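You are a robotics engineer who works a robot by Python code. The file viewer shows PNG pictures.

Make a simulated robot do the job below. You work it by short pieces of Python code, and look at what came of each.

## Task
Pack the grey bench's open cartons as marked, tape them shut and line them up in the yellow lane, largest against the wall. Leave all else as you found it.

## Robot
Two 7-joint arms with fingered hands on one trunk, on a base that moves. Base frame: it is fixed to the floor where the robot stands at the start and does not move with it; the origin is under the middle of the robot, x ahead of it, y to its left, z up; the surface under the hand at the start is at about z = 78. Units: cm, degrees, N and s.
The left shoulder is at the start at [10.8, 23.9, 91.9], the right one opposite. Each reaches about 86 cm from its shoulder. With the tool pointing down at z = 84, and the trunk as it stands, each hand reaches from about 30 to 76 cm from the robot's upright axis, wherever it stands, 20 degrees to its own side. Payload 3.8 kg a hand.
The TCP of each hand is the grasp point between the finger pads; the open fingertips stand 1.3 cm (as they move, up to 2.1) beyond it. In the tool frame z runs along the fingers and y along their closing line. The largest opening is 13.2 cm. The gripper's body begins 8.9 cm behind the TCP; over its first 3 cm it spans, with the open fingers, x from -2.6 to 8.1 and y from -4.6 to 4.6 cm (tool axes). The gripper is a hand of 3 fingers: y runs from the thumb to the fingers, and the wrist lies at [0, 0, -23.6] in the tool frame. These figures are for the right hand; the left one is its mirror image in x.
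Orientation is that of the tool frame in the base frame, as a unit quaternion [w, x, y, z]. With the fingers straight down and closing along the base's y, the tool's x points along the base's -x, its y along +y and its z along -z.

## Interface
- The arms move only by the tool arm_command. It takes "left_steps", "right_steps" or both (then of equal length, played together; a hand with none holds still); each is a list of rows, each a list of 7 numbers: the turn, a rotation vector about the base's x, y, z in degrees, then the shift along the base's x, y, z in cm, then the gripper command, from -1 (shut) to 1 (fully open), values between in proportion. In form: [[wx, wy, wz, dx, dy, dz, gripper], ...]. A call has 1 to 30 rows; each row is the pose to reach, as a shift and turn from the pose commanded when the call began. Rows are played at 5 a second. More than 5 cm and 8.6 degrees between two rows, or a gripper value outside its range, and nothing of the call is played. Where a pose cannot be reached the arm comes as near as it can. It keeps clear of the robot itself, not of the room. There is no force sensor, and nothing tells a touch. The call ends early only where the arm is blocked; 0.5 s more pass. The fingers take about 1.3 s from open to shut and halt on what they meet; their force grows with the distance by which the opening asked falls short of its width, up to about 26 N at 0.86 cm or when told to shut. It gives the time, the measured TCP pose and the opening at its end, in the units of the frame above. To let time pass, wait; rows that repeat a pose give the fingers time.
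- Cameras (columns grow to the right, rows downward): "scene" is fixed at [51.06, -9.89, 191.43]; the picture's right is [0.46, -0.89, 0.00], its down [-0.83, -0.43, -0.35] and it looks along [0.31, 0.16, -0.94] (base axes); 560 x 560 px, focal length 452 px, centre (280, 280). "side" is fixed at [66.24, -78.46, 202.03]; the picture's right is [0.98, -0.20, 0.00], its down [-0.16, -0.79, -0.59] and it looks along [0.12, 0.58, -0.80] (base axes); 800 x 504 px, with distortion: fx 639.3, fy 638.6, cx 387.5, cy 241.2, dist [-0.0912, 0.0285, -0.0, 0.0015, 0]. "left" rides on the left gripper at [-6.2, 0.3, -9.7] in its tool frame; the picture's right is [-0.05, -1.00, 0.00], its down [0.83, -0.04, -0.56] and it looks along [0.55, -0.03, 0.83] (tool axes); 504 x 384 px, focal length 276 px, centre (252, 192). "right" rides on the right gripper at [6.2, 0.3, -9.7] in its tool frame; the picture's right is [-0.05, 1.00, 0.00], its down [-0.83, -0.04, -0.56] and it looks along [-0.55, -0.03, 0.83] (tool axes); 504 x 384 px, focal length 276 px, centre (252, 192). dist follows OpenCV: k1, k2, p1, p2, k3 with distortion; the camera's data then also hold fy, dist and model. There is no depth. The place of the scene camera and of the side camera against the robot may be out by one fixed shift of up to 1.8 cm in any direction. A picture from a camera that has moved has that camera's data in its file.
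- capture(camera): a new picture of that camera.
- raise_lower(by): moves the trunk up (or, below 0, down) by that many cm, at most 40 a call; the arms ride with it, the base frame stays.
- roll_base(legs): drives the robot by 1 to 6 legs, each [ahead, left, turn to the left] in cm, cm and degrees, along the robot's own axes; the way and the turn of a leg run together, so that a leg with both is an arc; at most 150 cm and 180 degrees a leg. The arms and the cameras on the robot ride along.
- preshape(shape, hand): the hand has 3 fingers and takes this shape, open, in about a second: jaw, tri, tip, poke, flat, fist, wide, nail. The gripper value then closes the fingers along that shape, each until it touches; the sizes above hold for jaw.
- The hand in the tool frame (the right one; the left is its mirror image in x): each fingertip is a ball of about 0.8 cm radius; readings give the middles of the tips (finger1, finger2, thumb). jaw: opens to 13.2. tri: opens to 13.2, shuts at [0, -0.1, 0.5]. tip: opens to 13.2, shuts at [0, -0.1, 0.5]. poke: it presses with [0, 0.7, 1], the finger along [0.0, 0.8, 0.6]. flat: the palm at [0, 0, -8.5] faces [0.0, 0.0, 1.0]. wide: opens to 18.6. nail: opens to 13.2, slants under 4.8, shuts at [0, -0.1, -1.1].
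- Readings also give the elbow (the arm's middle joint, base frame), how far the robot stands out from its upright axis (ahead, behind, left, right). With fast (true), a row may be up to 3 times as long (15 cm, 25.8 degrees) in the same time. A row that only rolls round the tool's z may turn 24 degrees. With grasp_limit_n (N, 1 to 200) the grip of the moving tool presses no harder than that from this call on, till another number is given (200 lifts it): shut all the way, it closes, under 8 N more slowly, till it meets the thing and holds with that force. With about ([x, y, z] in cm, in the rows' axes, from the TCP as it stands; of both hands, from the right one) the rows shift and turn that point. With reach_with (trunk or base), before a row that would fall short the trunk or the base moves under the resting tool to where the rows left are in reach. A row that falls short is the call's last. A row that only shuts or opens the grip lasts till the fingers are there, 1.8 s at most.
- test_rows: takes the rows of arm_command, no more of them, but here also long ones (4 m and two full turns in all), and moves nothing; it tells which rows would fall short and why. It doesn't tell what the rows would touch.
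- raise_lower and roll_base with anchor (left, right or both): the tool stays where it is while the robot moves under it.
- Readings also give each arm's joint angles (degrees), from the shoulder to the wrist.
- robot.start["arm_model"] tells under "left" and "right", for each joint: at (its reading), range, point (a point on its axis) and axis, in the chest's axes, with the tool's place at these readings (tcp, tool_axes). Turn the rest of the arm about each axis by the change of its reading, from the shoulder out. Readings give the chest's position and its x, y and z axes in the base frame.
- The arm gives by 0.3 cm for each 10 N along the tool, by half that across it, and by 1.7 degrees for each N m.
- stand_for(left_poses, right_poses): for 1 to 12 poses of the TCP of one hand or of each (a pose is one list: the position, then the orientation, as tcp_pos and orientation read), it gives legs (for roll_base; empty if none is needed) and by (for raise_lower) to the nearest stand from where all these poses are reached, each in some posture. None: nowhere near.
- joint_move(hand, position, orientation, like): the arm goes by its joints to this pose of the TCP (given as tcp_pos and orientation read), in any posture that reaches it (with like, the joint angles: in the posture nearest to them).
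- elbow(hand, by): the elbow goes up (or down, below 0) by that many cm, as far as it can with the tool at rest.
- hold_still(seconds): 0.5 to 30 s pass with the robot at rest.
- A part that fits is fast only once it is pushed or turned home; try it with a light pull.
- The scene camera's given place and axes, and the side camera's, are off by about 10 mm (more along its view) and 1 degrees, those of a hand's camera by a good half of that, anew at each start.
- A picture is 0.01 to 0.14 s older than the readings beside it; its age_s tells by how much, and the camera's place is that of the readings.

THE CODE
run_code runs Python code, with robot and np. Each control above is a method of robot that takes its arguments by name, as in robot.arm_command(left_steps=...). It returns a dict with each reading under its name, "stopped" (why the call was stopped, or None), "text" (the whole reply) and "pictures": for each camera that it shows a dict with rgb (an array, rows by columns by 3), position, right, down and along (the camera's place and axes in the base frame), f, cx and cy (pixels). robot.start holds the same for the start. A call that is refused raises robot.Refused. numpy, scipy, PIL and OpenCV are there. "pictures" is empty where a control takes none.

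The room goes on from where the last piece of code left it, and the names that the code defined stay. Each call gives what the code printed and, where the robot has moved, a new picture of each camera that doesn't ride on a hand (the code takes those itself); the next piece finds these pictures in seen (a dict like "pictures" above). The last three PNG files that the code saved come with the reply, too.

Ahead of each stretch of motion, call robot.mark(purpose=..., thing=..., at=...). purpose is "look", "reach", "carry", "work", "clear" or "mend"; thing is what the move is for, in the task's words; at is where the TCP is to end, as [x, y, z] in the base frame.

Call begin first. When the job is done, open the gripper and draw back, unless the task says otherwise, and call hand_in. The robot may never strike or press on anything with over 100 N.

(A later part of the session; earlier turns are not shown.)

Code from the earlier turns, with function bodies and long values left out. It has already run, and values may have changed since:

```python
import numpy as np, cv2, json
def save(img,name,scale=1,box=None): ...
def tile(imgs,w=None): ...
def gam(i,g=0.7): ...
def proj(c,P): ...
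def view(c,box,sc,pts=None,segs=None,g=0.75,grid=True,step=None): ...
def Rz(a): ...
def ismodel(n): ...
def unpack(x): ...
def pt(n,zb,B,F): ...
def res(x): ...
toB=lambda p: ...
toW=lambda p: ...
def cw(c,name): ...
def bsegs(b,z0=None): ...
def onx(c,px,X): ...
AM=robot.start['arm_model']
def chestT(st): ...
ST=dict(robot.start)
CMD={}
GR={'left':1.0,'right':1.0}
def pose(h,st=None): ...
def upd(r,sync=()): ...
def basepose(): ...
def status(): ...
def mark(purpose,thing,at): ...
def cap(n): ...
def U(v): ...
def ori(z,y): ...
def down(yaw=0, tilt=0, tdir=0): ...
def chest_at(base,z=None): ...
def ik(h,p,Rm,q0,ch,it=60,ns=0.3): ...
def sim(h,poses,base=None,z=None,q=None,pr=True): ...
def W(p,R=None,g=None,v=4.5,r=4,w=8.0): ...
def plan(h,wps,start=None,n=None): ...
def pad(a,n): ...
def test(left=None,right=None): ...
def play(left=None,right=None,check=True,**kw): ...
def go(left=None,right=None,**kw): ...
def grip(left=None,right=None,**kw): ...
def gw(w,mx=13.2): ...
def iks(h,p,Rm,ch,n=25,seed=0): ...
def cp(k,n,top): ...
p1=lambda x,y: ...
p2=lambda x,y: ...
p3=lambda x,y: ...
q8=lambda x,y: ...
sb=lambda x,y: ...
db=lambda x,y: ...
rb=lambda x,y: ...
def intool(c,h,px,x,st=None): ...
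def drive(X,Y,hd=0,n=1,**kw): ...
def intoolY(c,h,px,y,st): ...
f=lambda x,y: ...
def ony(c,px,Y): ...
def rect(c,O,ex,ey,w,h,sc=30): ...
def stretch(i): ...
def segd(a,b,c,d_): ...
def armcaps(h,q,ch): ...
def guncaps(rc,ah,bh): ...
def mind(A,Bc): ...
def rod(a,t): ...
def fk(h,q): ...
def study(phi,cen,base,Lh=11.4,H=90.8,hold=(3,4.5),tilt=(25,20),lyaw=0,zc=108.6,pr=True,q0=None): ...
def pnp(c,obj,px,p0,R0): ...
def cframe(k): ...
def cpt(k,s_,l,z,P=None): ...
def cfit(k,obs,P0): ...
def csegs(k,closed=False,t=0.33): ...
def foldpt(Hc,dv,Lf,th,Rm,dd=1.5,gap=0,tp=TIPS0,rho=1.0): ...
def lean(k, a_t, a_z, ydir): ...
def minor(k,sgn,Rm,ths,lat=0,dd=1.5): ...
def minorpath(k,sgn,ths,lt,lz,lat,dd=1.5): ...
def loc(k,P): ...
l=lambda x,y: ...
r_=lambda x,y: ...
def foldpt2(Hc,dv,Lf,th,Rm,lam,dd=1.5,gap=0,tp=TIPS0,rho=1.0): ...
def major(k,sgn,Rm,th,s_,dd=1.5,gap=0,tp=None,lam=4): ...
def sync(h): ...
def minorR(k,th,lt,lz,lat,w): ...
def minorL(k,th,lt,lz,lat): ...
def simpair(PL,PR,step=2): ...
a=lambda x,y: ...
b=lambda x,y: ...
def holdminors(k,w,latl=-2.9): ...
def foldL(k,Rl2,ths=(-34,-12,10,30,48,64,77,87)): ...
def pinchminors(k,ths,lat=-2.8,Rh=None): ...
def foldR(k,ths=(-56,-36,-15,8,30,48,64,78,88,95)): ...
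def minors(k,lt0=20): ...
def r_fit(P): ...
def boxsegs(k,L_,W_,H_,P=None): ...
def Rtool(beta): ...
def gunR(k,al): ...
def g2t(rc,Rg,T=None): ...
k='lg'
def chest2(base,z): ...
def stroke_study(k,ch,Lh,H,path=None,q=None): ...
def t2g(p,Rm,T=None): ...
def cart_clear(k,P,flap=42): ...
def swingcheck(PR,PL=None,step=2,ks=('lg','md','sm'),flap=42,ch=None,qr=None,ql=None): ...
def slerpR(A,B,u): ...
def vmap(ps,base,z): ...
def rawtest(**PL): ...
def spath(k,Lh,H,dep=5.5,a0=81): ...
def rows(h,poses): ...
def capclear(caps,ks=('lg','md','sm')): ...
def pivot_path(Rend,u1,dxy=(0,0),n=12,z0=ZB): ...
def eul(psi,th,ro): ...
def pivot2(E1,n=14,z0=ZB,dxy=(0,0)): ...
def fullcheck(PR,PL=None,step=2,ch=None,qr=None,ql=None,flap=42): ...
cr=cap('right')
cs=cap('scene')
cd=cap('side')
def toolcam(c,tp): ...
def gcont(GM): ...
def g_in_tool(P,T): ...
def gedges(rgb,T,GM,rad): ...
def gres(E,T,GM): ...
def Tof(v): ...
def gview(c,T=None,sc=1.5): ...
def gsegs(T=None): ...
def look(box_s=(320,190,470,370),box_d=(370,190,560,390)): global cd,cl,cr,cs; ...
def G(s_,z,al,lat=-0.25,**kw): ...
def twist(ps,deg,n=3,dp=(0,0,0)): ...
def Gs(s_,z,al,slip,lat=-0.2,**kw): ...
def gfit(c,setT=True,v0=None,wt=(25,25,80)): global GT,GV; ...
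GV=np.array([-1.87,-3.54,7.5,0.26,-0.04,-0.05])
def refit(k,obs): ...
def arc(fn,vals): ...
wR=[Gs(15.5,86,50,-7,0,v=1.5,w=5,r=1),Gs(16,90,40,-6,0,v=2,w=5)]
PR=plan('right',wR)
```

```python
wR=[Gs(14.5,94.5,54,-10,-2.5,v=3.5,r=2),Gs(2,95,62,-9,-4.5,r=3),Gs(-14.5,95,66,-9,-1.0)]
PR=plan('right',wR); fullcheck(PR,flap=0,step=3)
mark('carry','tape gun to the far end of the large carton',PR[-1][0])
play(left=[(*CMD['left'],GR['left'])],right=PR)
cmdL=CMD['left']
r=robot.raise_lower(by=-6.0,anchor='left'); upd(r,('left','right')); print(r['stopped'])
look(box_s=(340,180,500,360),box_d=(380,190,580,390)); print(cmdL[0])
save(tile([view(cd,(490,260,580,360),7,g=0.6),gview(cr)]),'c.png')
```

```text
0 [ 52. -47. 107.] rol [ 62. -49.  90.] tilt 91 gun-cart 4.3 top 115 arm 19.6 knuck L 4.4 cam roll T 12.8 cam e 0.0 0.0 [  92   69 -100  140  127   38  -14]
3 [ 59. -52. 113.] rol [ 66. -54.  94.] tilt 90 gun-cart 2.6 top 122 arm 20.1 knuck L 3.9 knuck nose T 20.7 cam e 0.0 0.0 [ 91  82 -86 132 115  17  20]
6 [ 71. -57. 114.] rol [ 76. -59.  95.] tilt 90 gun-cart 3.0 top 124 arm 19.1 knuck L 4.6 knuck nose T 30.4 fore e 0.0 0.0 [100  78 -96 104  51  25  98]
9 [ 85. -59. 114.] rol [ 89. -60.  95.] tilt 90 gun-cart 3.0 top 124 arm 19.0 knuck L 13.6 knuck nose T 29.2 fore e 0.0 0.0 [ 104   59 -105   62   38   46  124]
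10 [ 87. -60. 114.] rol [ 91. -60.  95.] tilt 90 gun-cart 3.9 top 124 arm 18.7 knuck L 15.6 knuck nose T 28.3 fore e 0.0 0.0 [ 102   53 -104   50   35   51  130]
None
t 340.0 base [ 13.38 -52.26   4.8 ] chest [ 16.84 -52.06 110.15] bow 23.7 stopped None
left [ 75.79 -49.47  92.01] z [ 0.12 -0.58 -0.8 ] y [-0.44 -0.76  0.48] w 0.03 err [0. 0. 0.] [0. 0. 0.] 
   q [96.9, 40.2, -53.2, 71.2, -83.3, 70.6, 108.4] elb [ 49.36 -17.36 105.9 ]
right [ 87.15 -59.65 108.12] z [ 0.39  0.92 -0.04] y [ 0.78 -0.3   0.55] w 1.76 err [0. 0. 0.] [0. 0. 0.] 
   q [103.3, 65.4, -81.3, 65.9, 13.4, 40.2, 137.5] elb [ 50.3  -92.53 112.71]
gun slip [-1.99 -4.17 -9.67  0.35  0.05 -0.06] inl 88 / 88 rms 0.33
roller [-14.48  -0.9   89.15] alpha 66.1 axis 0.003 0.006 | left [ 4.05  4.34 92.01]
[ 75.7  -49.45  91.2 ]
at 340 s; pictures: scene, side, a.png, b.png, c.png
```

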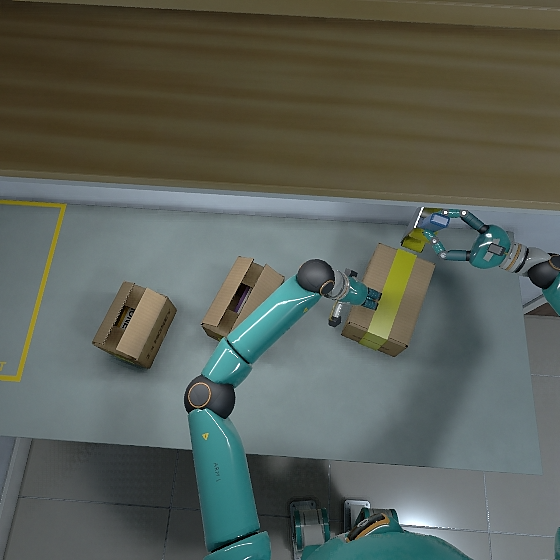

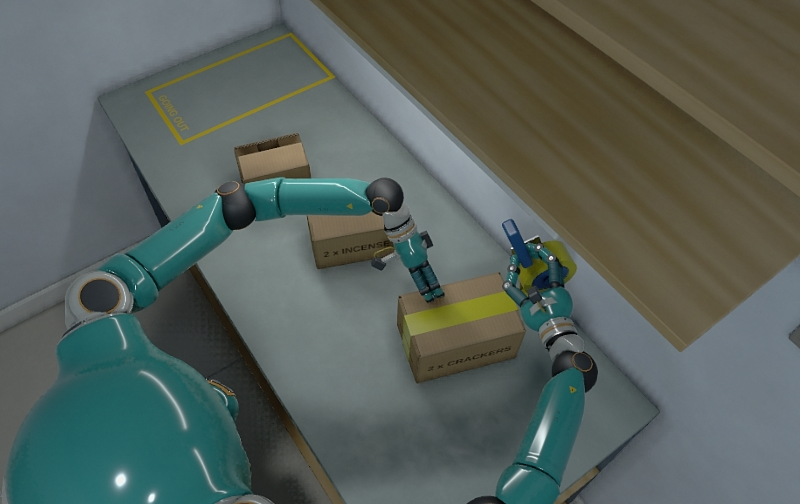

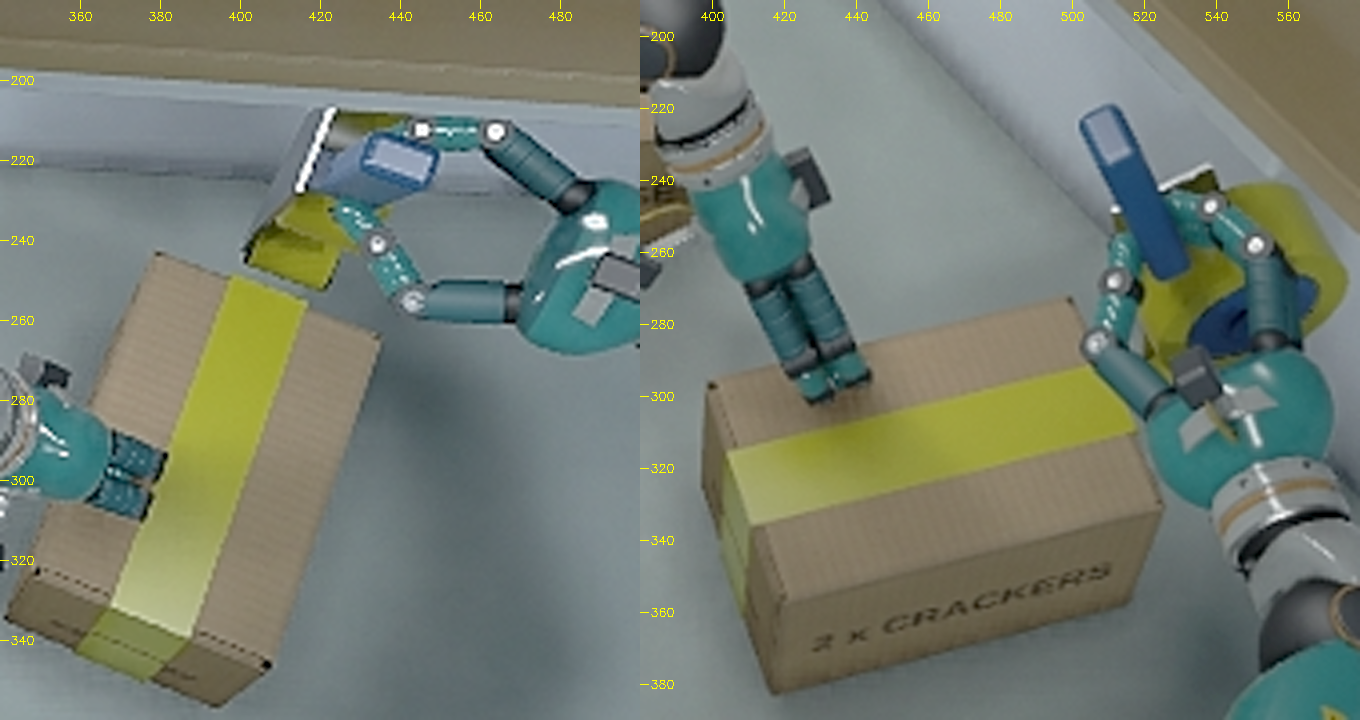

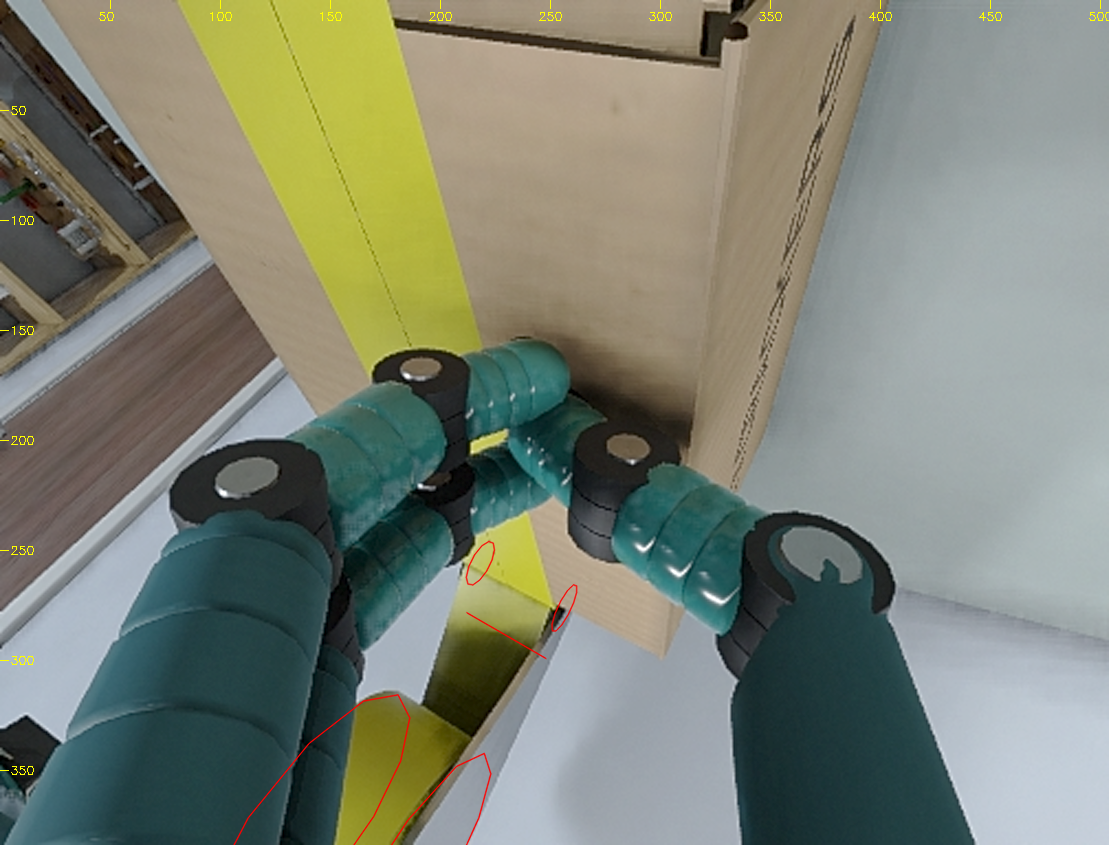

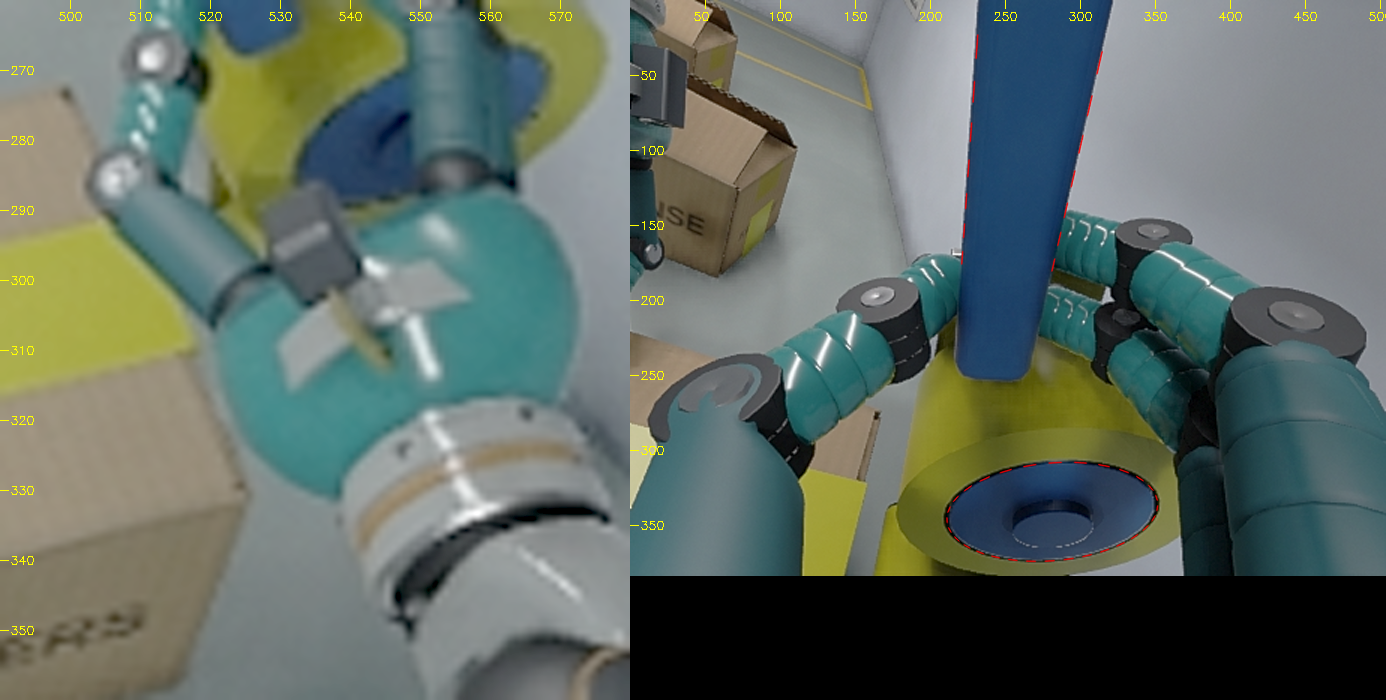

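```python
def P_(ws): return [(w['p'],w['R'],-1) for w in ws]
seq=P_([Gs(-13.9,86,76,-9,-0.2),Gs(-13.6,85.1,81,-8,-0.2),Gs(-12.5,85.1,81,-6,-0.2),Gs(-12.2,85.1,81,5,-0.2),Gs(-12.0,85.1,81,14,-0.2),Gs(-11.8,85.1,81,22,-0.2),Gs(-11.8,89.3,81,22,-0.2),Gs(-9,90.9,82,6),Gs(-3,90.9,82,2)])
print(rawtest(right=seq))
sim('right',seq)
print(AM['right']['range'])
save(view(cr,(100,250,200,384),6,g=0.6),'a.png')
```

```text
every row is in reach
  r [ 90.02 -59.76 105.46] err 0.0 [108  58 -95  52  26  49 142] elb [ 53 -89 113]
  r [ 91.34 -60.22 104.59] err 0.0 [ 110   54 -103   43   32   55  147] elb [ 54 -86 113]
  r [ 90.3  -59.86 104.59] err 0.0 [ 111   56 -106   50   35   52  146] elb [ 53 -87 114]
  r [ 90.02 -59.76 104.59] err 0.0 [ 114   56 -112   50   41   53  155] elb [ 53 -87 115]
  r [ 89.83 -59.7  104.59] err 0.0 [ 116   55 -117   51   45   55  162] elb [ 53 -87 115]
  r [ 89.65 -59.63 104.59] err 0.0 [ 118   55 -121   51   49   56  169] elb [ 53 -86 116]
  r [ 89.65 -59.63 108.79] err 0.0 [ 124   56 -126   52   50   56  172] elb [ 53 -86 119]
  r [ 87.32 -58.83 110.38] err 0.0 [ 125   62 -118   64   44   48  156] elb [ 51 -89 120]
  r [ 81.65 -56.86 110.38] err 0.0 [ 126   71 -112   85   45   36  145] elb [ 48 -93 121]
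[[-66.0, 170.0], [-23.0, 147.0], [-147.0, 147.0], [2.0, 144.0], [-164.0, 164.0], [-115.0, 115.0], [-172.0, 172.0]]
at 340 s; pictures: scene, side, a.png
```

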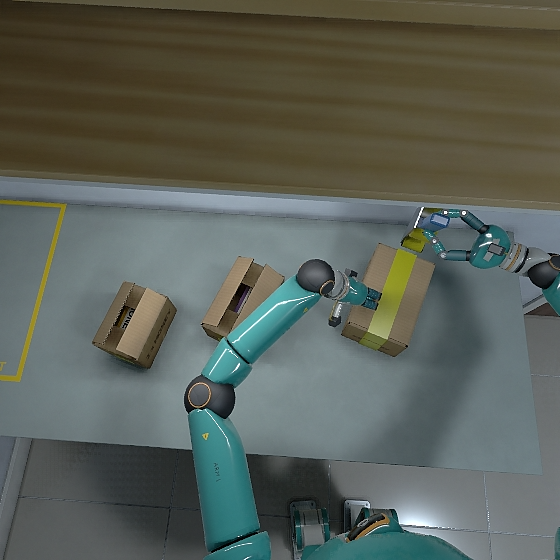

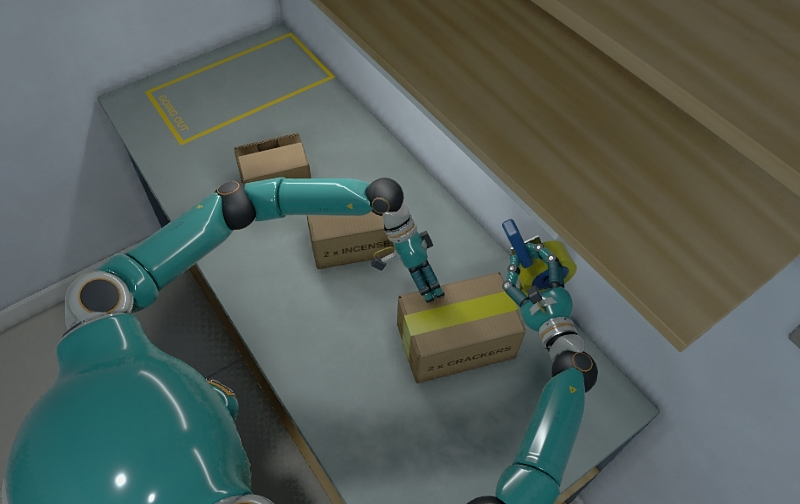

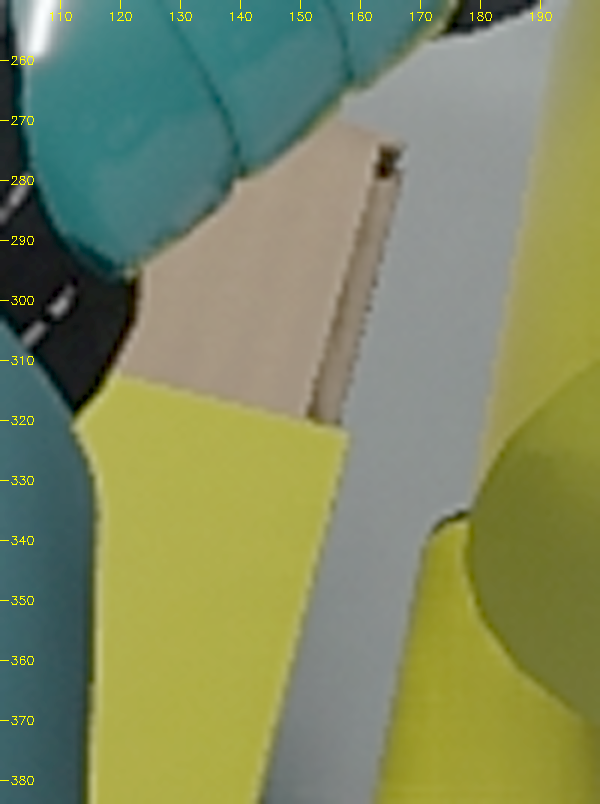

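```python
PR=plan('right',[Gs(-14.4,85.1,82,-8,-0.2,v=2,w=6)]); PL=plan('left',[W(cmdL[0],cmdL[1],v=0.5)])
mark('reach','far end of the large carton',PR[-1][0])
play(left=PL,right=PR)
look(box_s=(340,180,500,360),box_d=(380,190,580,390))
save(tile([view(cd,(490,270,570,350),9,g=0.6),view(cr,(110,250,210,384),5.3,g=0.6)]),'c.png')
```

```text
t 341.8 base [ 13.38 -52.26   4.8 ] chest [ 16.71 -51.96 110.14] bow 23.6 stopped None
left [ 75.7  -49.54  91.99] z [ 0.13 -0.58 -0.8 ] y [-0.44 -0.76  0.48] w 0.03 err [-0.   -0.09  0.79] [-0.55 -0.51  0.25] 
   q [96.8, 40.1, -53.4, 71.0, -83.5, 70.4, 108.3] elb [ 49.94 -17.27 105.95]
right [ 92.43 -60.47 104.47] z [ 0.37  0.93 -0.07] y [ 0.9  -0.34  0.28] w 1.81 err [ 0.01  0.13 -0.1 ] [-0.3  -0.14 -0.04] 
   q [104.0, 49.6, -87.0, 34.0, 14.5, 57.3, 155.5] elb [ 54.17 -84.83 109.8 ]
gun slip [-1.93 -4.24 -8.8   0.35  0.03 -0.06] inl 88 / 88 rms 0.33
roller [-14.19  -0.11  85.  ] alpha 82.6 axis -0.002 -0.002 | left [ 4.11  4.25 91.99]
at 342 s; pictures: scene, side, a.png, b.png, c.png
```

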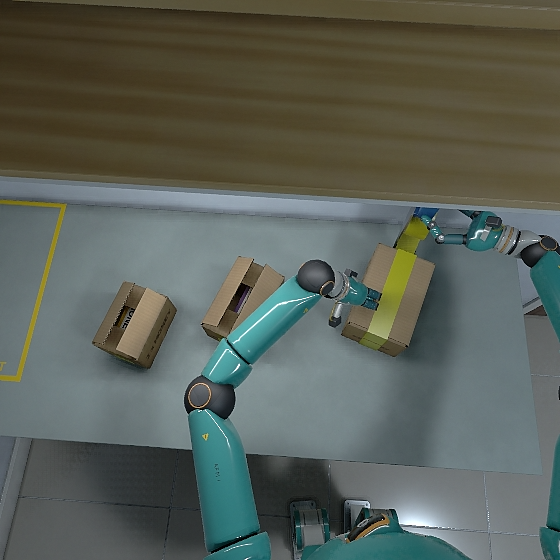

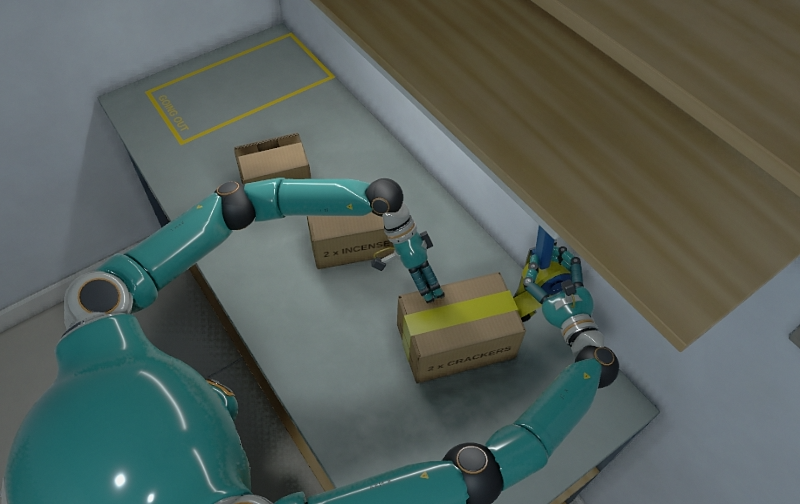

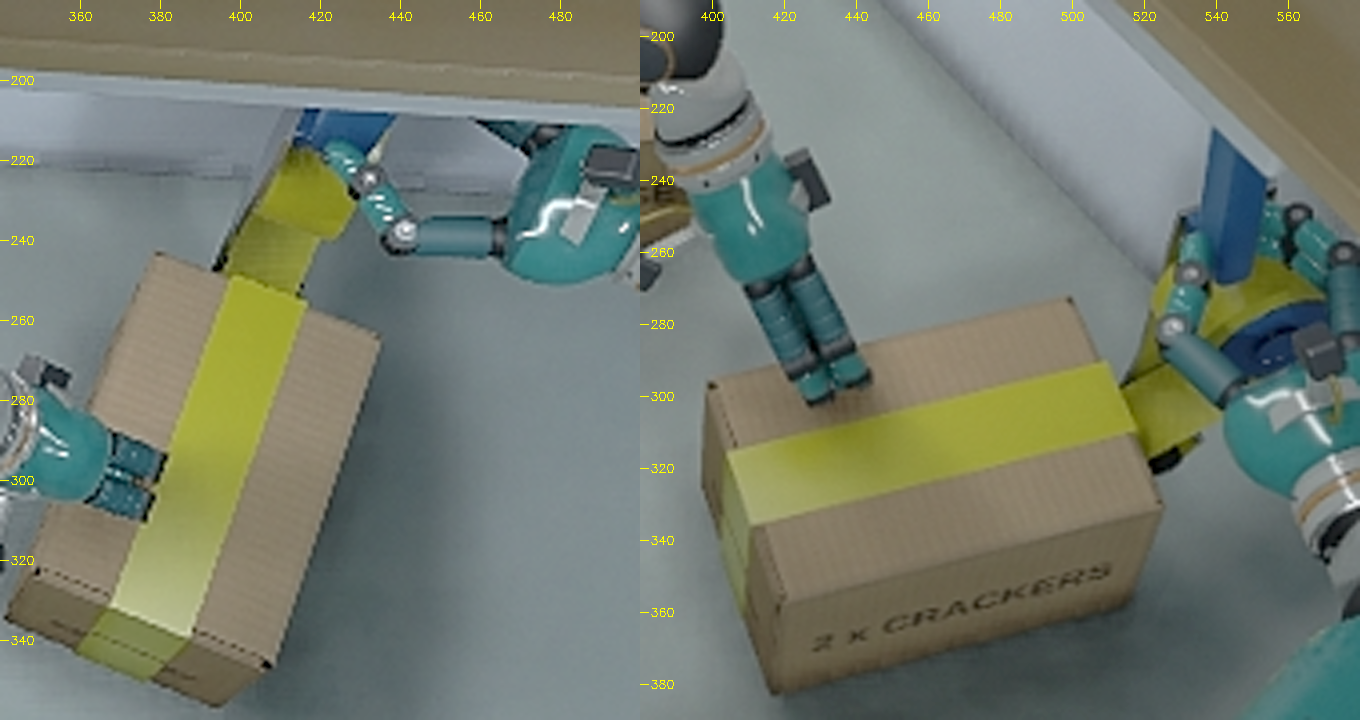

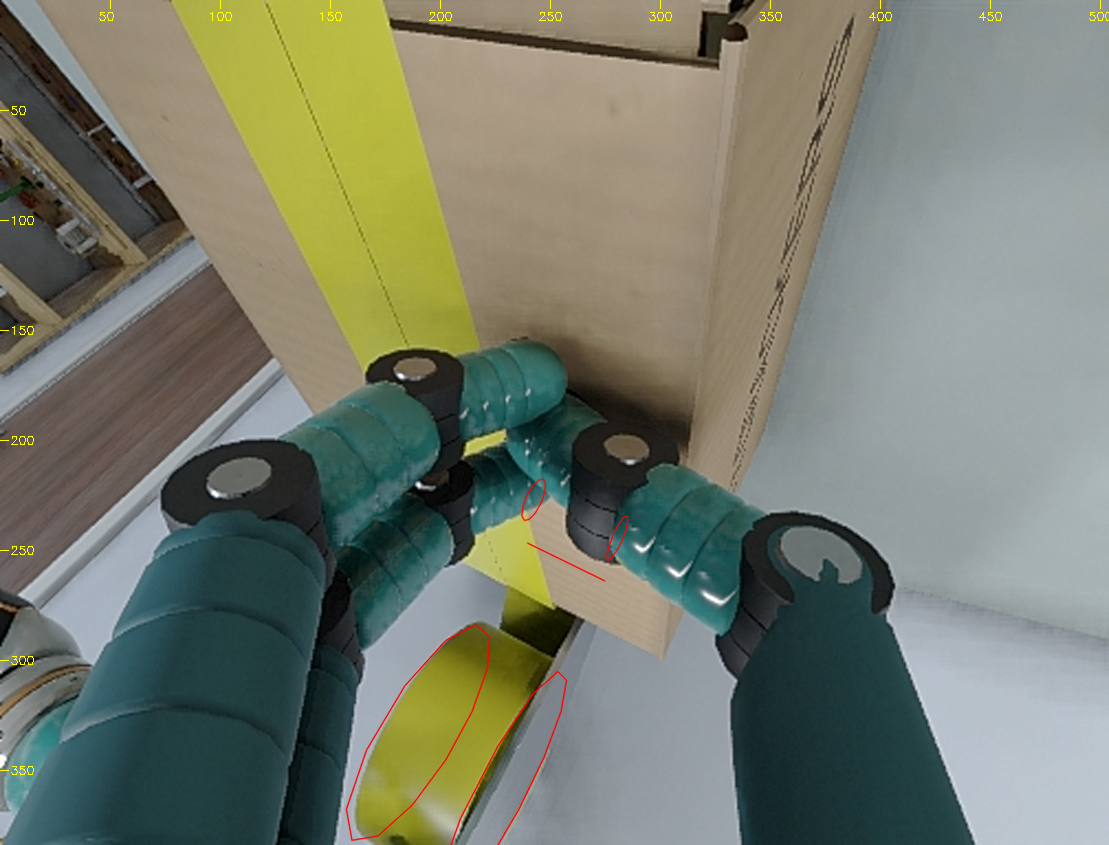

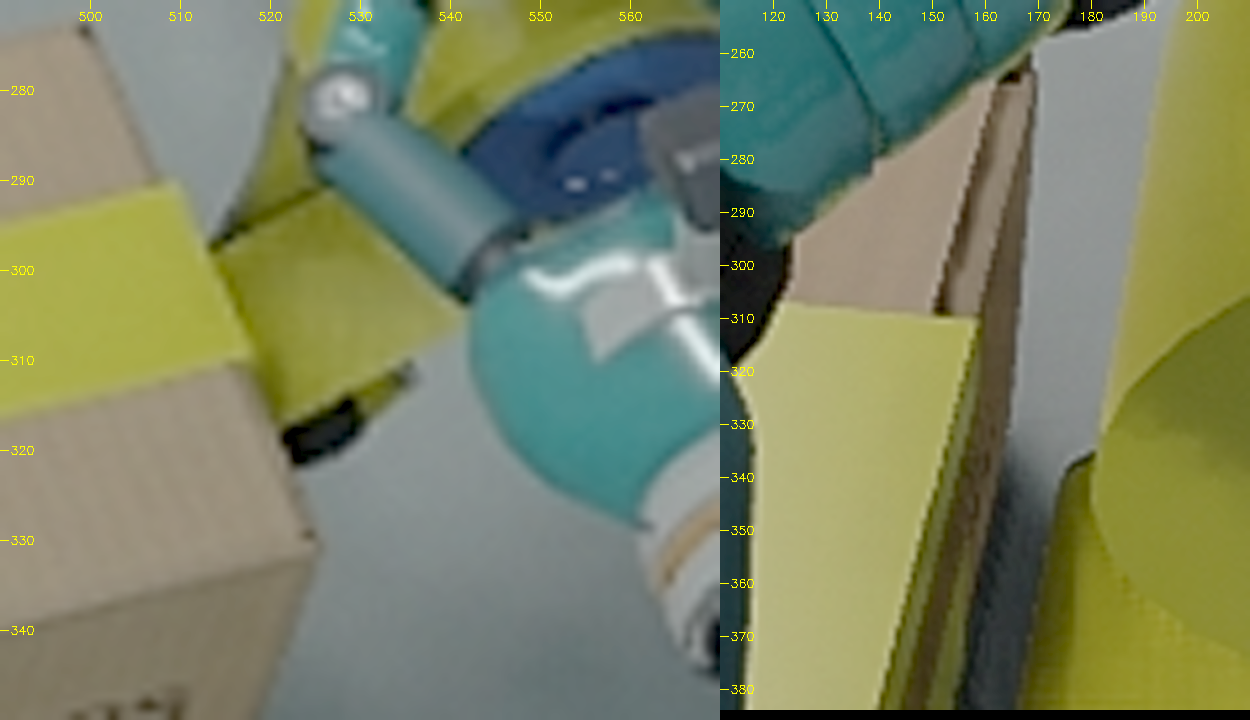

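```python
ims=[cap('right') for _ in range(5)]
av=dict(cr); av['rgb']=np.mean([c_['rgb'].astype(float) for c_ in ims+[cr]],0).astype(np.uint8)
for y in (330,350,370,380):
    print(y,[ (x,tuple(int(v) for v in av['rgb'][y,x])) for x in range(int(141+(384-y)*0.235)-1,int(141+(384-y)*0.235)+17,1)])
crop_=av['rgb'][250:384,130:180]; big=cv2.resize(gam(crop_,0.55),(1000,800),interpolation=cv2.INTER_CUBIC)
save(big,'a.png'); save(tile([view(av,(0,20,200,230),3.5,g=0.6),view(cs,(335,315,415,365),9,g=0.6)]),'b.png')
print(loc(k,cr['position']))
for z in (90.2,86.2,83,78.1): print(z,proj(cr,[cpt(k,-11.4,2.4,z),cpt(k,-11.4,0,z)]))
```

```text
330 [(152, (138, 136, 62)), (153, (78, 77, 15)), (154, (66, 66, 17)), (155, (71, 71, 30)), (156, (70, 69, 32)), (157, (39, 35, 6)), (158, (40, 33, 11)), (159, (38, 29, 12)), (160, (42, 32, 17)), (161, (36, 26, 12)), (162, (43, 34, 21)), (163, (38, 32, 21)), (164, (48, 47, 41)), (165, (83, 86, 84)), (166, (78, 82, 82)), (167, (79, 84, 84)), (168, (81, 86, 85)), (169, (82, 86, 85))]
350 [(147, (151, 149, 83)), (148, (50, 50, 0)), (149, (54, 55, 10)), (150, (55, 57, 16)), (151, (52, 52, 17)), (152, (28, 26, 0)), (153, (27, 23, 4)), (154, (29, 23, 8)), (155, (29, 21, 7)), (156, (38, 31, 15)), (157, (28, 20, 4)), (158, (44, 36, 20)), (159, (46, 40, 26)), (160, (20, 17, 10)), (161, (11, 11, 9)), (162, (10, 12, 12)), (163, (6, 9, 9)), (164, (14, 17, 17))]
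370 [(143, (45, 45, 0)), (144, (58, 60, 15)), (145, (60, 62, 20)), (146, (61, 61, 24)), (147, (31, 29, 1)), (148, (27, 23, 3)), (149, (30, 24, 9)), (150, (30, 24, 8)), (151, (31, 27, 5)), (152, (46, 45, 14)), (153, (48, 49, 11)), (154, (50, 52, 13)), (155, (55, 57, 27)), (156, (15, 18, 2)), (157, (11, 14, 10)), (158, (6, 9, 9)), (159, (19, 22, 23)), (160, (14, 17, 17))]
380 [(140, (87, 85, 27)), (141, (50, 50, 0)), (142, (58, 59, 10)), (143, (56, 56, 11)), (144, (47, 45, 8)), (145, (34, 29, 2)), (146, (32, 26, 6)), (147, (28, 21, 5)), (148, (27, 21, 4)), (149, (32, 28, 5)), (150, (48, 48, 16)), (151, (46, 48, 11)), (152, (45, 48, 13)), (153, (40, 43, 14)), (154, (20, 22, 6)), (155, (7, 9, 3)), (156, (3, 5, 5)), (157, (12, 15, 15))]
[-13.56  -9.18 110.94]
90.2 [[156.11 307.52]
 [147.69 340.19]]
86.2 [[154.79 332.84]
 [147.18 364.2 ]]
83 [[153.92 349.71]
 [146.84 379.93]]
78.1 [[152.81 371.18]
 [146.43 399.66]]
at 342 s; pictures: a.png, b.png
```

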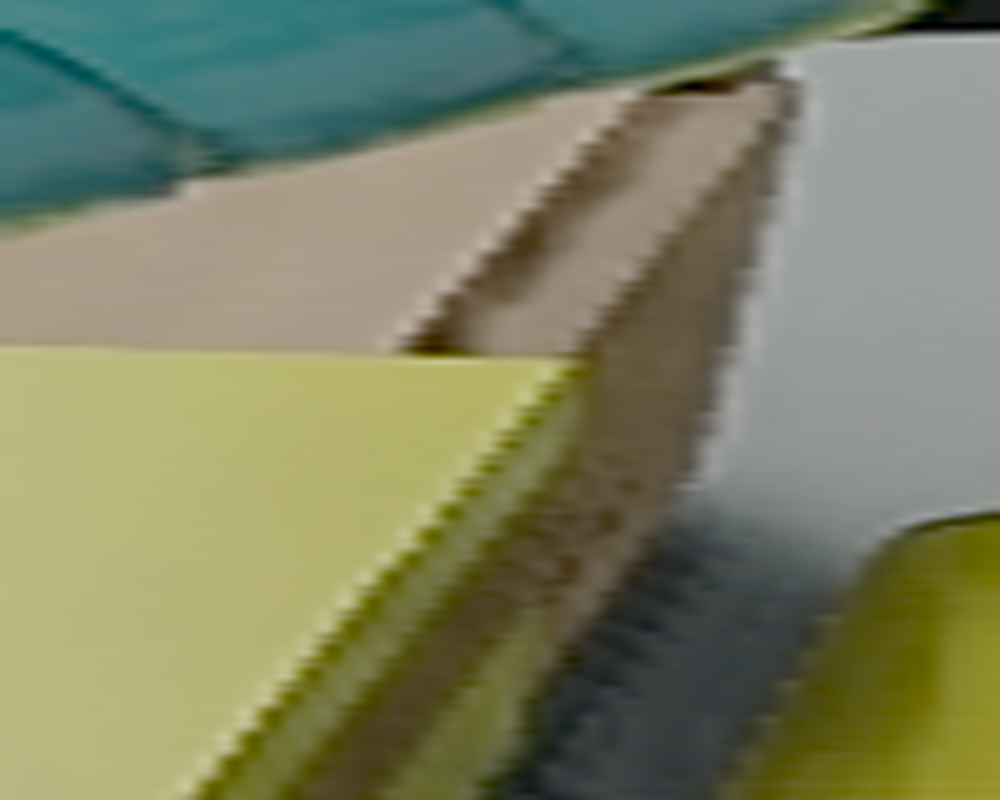

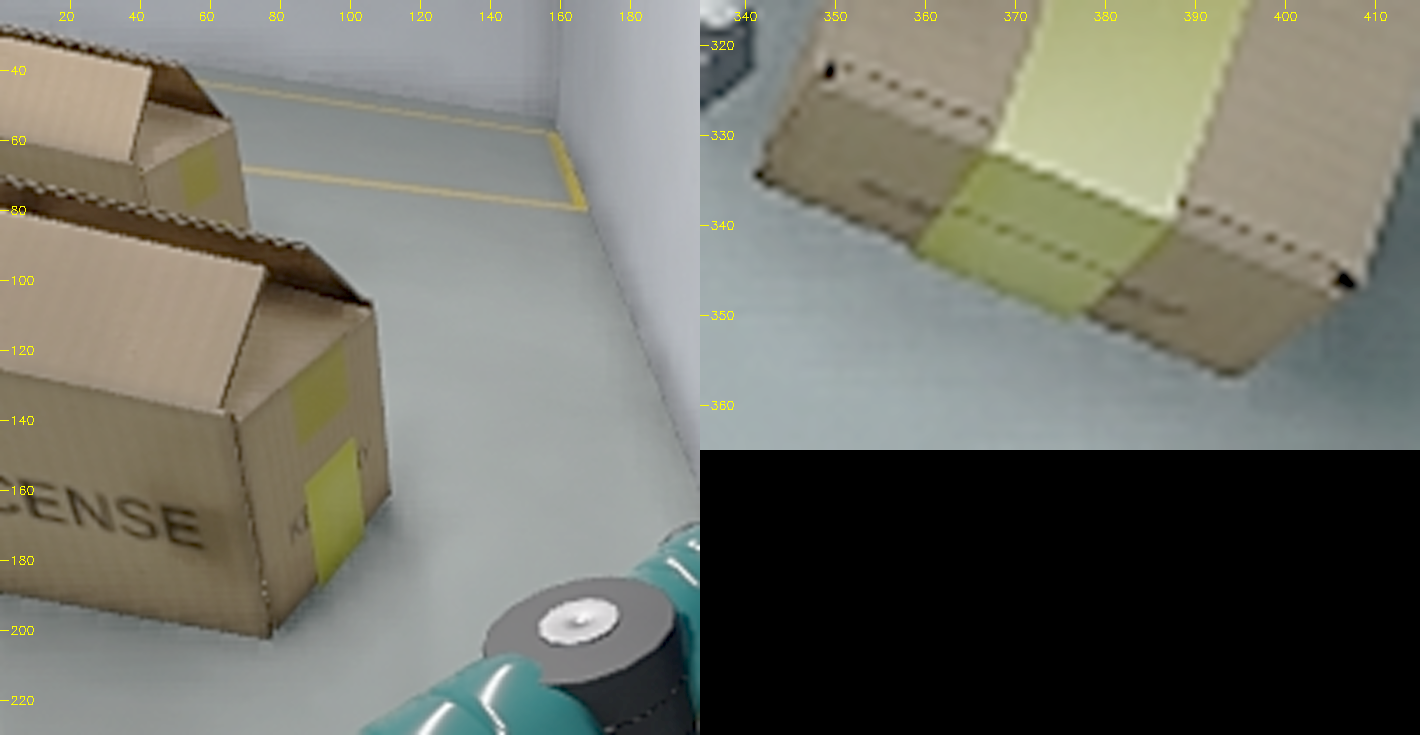

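```python
PR=plan('right',[Gs(-12.5,84.5,82,-8,-0.2,v=1.2,r=0.1),Gs(-11.8,84.5,82,19,-0.2,w=6)])
mark('mend','tape on the far end of the large carton',PR[-1][0])
play(left=[(*CMD['left'],GR['left'])],right=PR)
look(box_s=(340,180,500,360),box_d=(380,190,580,390)); print(ST['right_fingertips'])
save(tile([view(cd,(490,270,570,350),9,g=0.6),gview(cr)]),'c.png')
```

```text
t 343.8 base [ 13.38 -52.26   4.8 ] chest [ 16.69 -52.08 110.3 ] bow 23.4 stopped None
left [ 75.7  -49.55  91.98] z [ 0.13 -0.58 -0.8 ] y [-0.44 -0.76  0.48] w 0.03 err [-0.01 -0.09  0.78] [-0.56 -0.27  0.17] 
   q [96.6, 40.0, -53.4, 70.9, -83.5, 70.3, 108.1] elb [ 49.72 -17.22 106.13]
right [ 90.21 -59.74 104.  ] z [ 0.36  0.93 -0.08] y [ 0.92 -0.37 -0.16] w 1.82 err [0.27 0.01 0.02] [-0.9  -1.62 -0.17] 
   q [108.9, 55.7, -101.5, 48.2, 29.9, 52.4, 172.3] elb [ 53.04 -87.33 113.01]
gun slip [-1.24 -7.51 19.11  0.39 -0.11 -0.06] inl 50 / 57 rms 0.76
roller [-12.89   0.89  84.51] alpha 79.9 axis -0.014 0.051 | left [ 4.11  4.24 91.98]
[[1.22, 1.39, 0.42], [-1.25, 2.11, 0.6], [-0.04, -1.74, 0.38]]
at 344 s; pictures: scene, side, a.png, b.png, c.png
```

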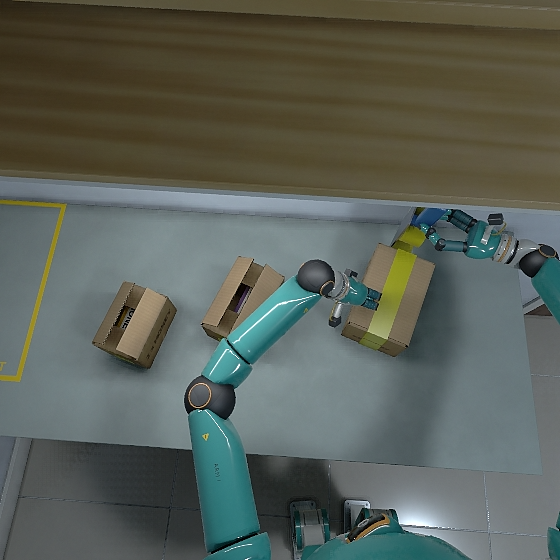

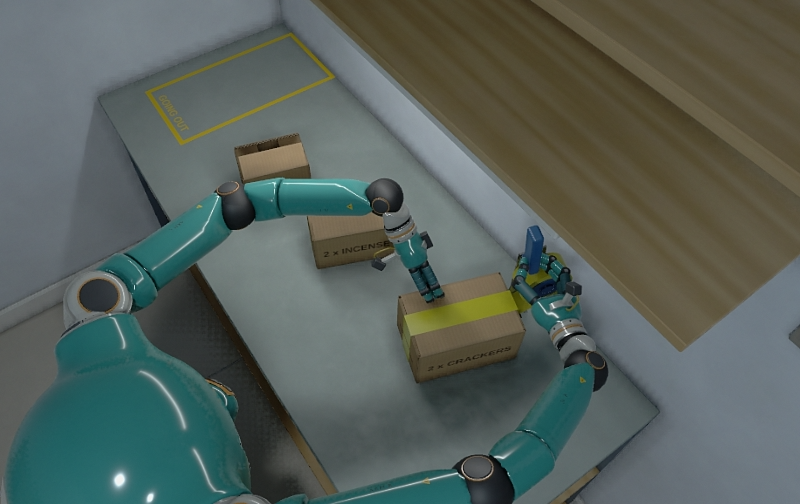

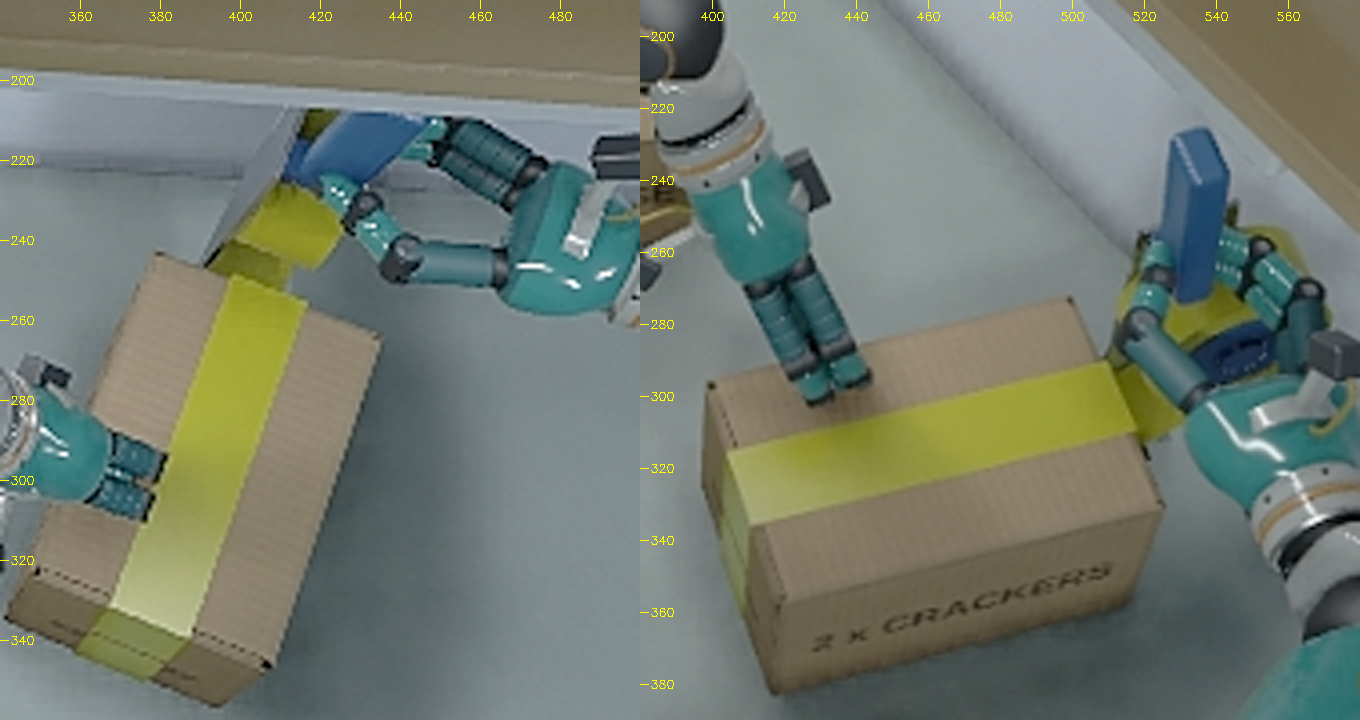

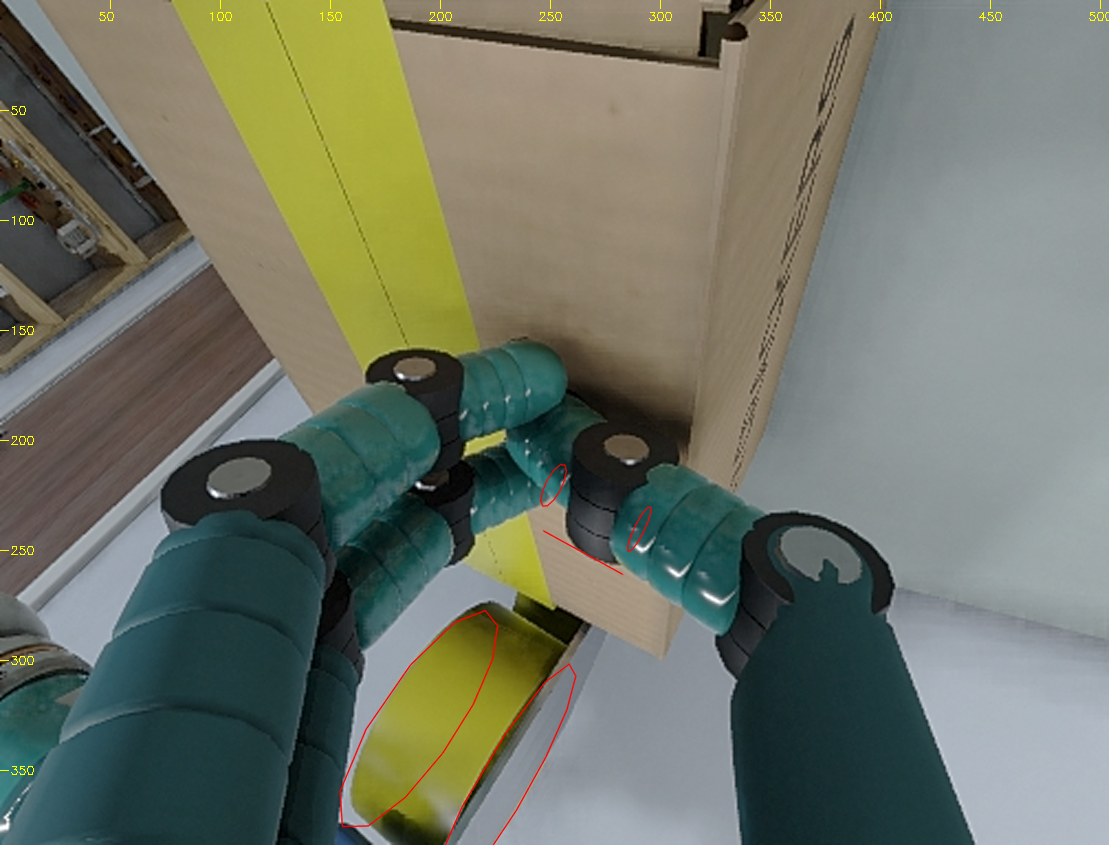

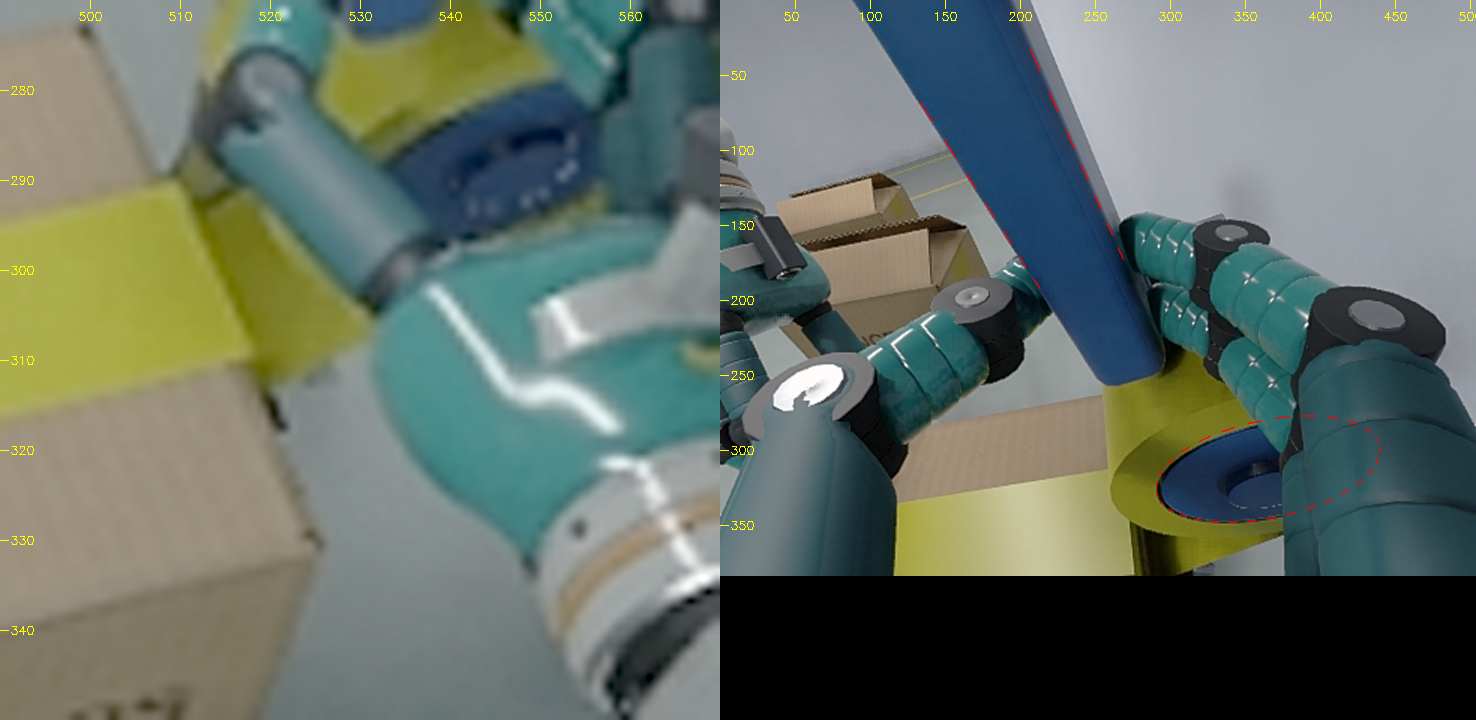

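```python
def Gs(s_,z,al,slip,lat=-0.1,**kw):
    v=GV.copy(); v[2]=slip; v[1]=np.interp(slip,[-16,-6,4,12,19],[-2.6,-3.4,-3.9,-5.5,-7.3]); v[0]=-1.4; v[4]=np.interp(slip,[-10,4,19],[0.04,0,-0.1])
    return W(*g2t(cpt(k,s_,lat,z),gunR(k,al),Tof(v)),-1,**kw)
print(loc(k,t2g(*CMD['right'])[0]))
wR=[Gs(-11.9,89.4,80,19,0.2,v=1.0,r=0.3),Gs(-11.4,90.75,80,18,0,v=0.7,r=0.3,w=3.5),Gs(-10.7,91.2,80,13,0,v=0.7,r=0.3,w=3.5),Gs(-9.7,91.0,81,8,v=0.7,r=0.3,w=3.5),Gs(-8,90.85,83,5,v=1.0,r=0.5,w=3.5),Gs(-3,90.85,86,4,v=1.3)]
PR=plan('right',wR); print(len(PR))
mark('work','tape along the seam of the large carton',PR[-1][0])
play(left=[(*CMD['left'],GR['left'])],right=PR)
look(box_s=(340,180,500,360),box_d=(380,190,580,390)); print(ST['right_fingertips'])
```

```text
[-12.02   0.91  84.51]
15
t 347.2 base [ 13.39 -52.25   4.8 ] chest [ 16.89 -51.95 109.8 ] bow 24.0 stopped None
left [ 75.68 -49.56  91.98] z [ 0.13 -0.58 -0.8 ] y [-0.44 -0.76  0.48] w 0.03 err [-0.02 -0.11  0.78] [-0.55 -0.51  0.25] 
   q [97.4, 40.4, -53.2, 71.4, -83.6, 70.7, 108.7] elb [ 49.78 -17.26 105.53]
right [ 82.81 -56.98 111.02] z [ 0.35  0.94 -0.05] y [ 0.94 -0.35  0.03] w 1.8 err [-0.1   0.23  0.76] [ 0.26 -1.72  0.39] 
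   q [128.1, 68.8, -116.5, 79.2, 46.2, 40.8, 150.9] elb [ 49.1  -91.71 120.91]
gun slip [-0.83 -2.75 16.78  0.47 -0.1  -0.06] inl 53 / 57 rms 0.55
roller [-7.81 -0.08 91.63] alpha 71.7 axis 0.000 -0.008 | left [ 4.12  4.22 91.98]
[[1.22, 1.39, 0.42], [-1.18, 1.9, 0.44], [-0.04, -1.74, 0.38]]
at 347 s; pictures: scene, side, a.png, b.png, c.png
```

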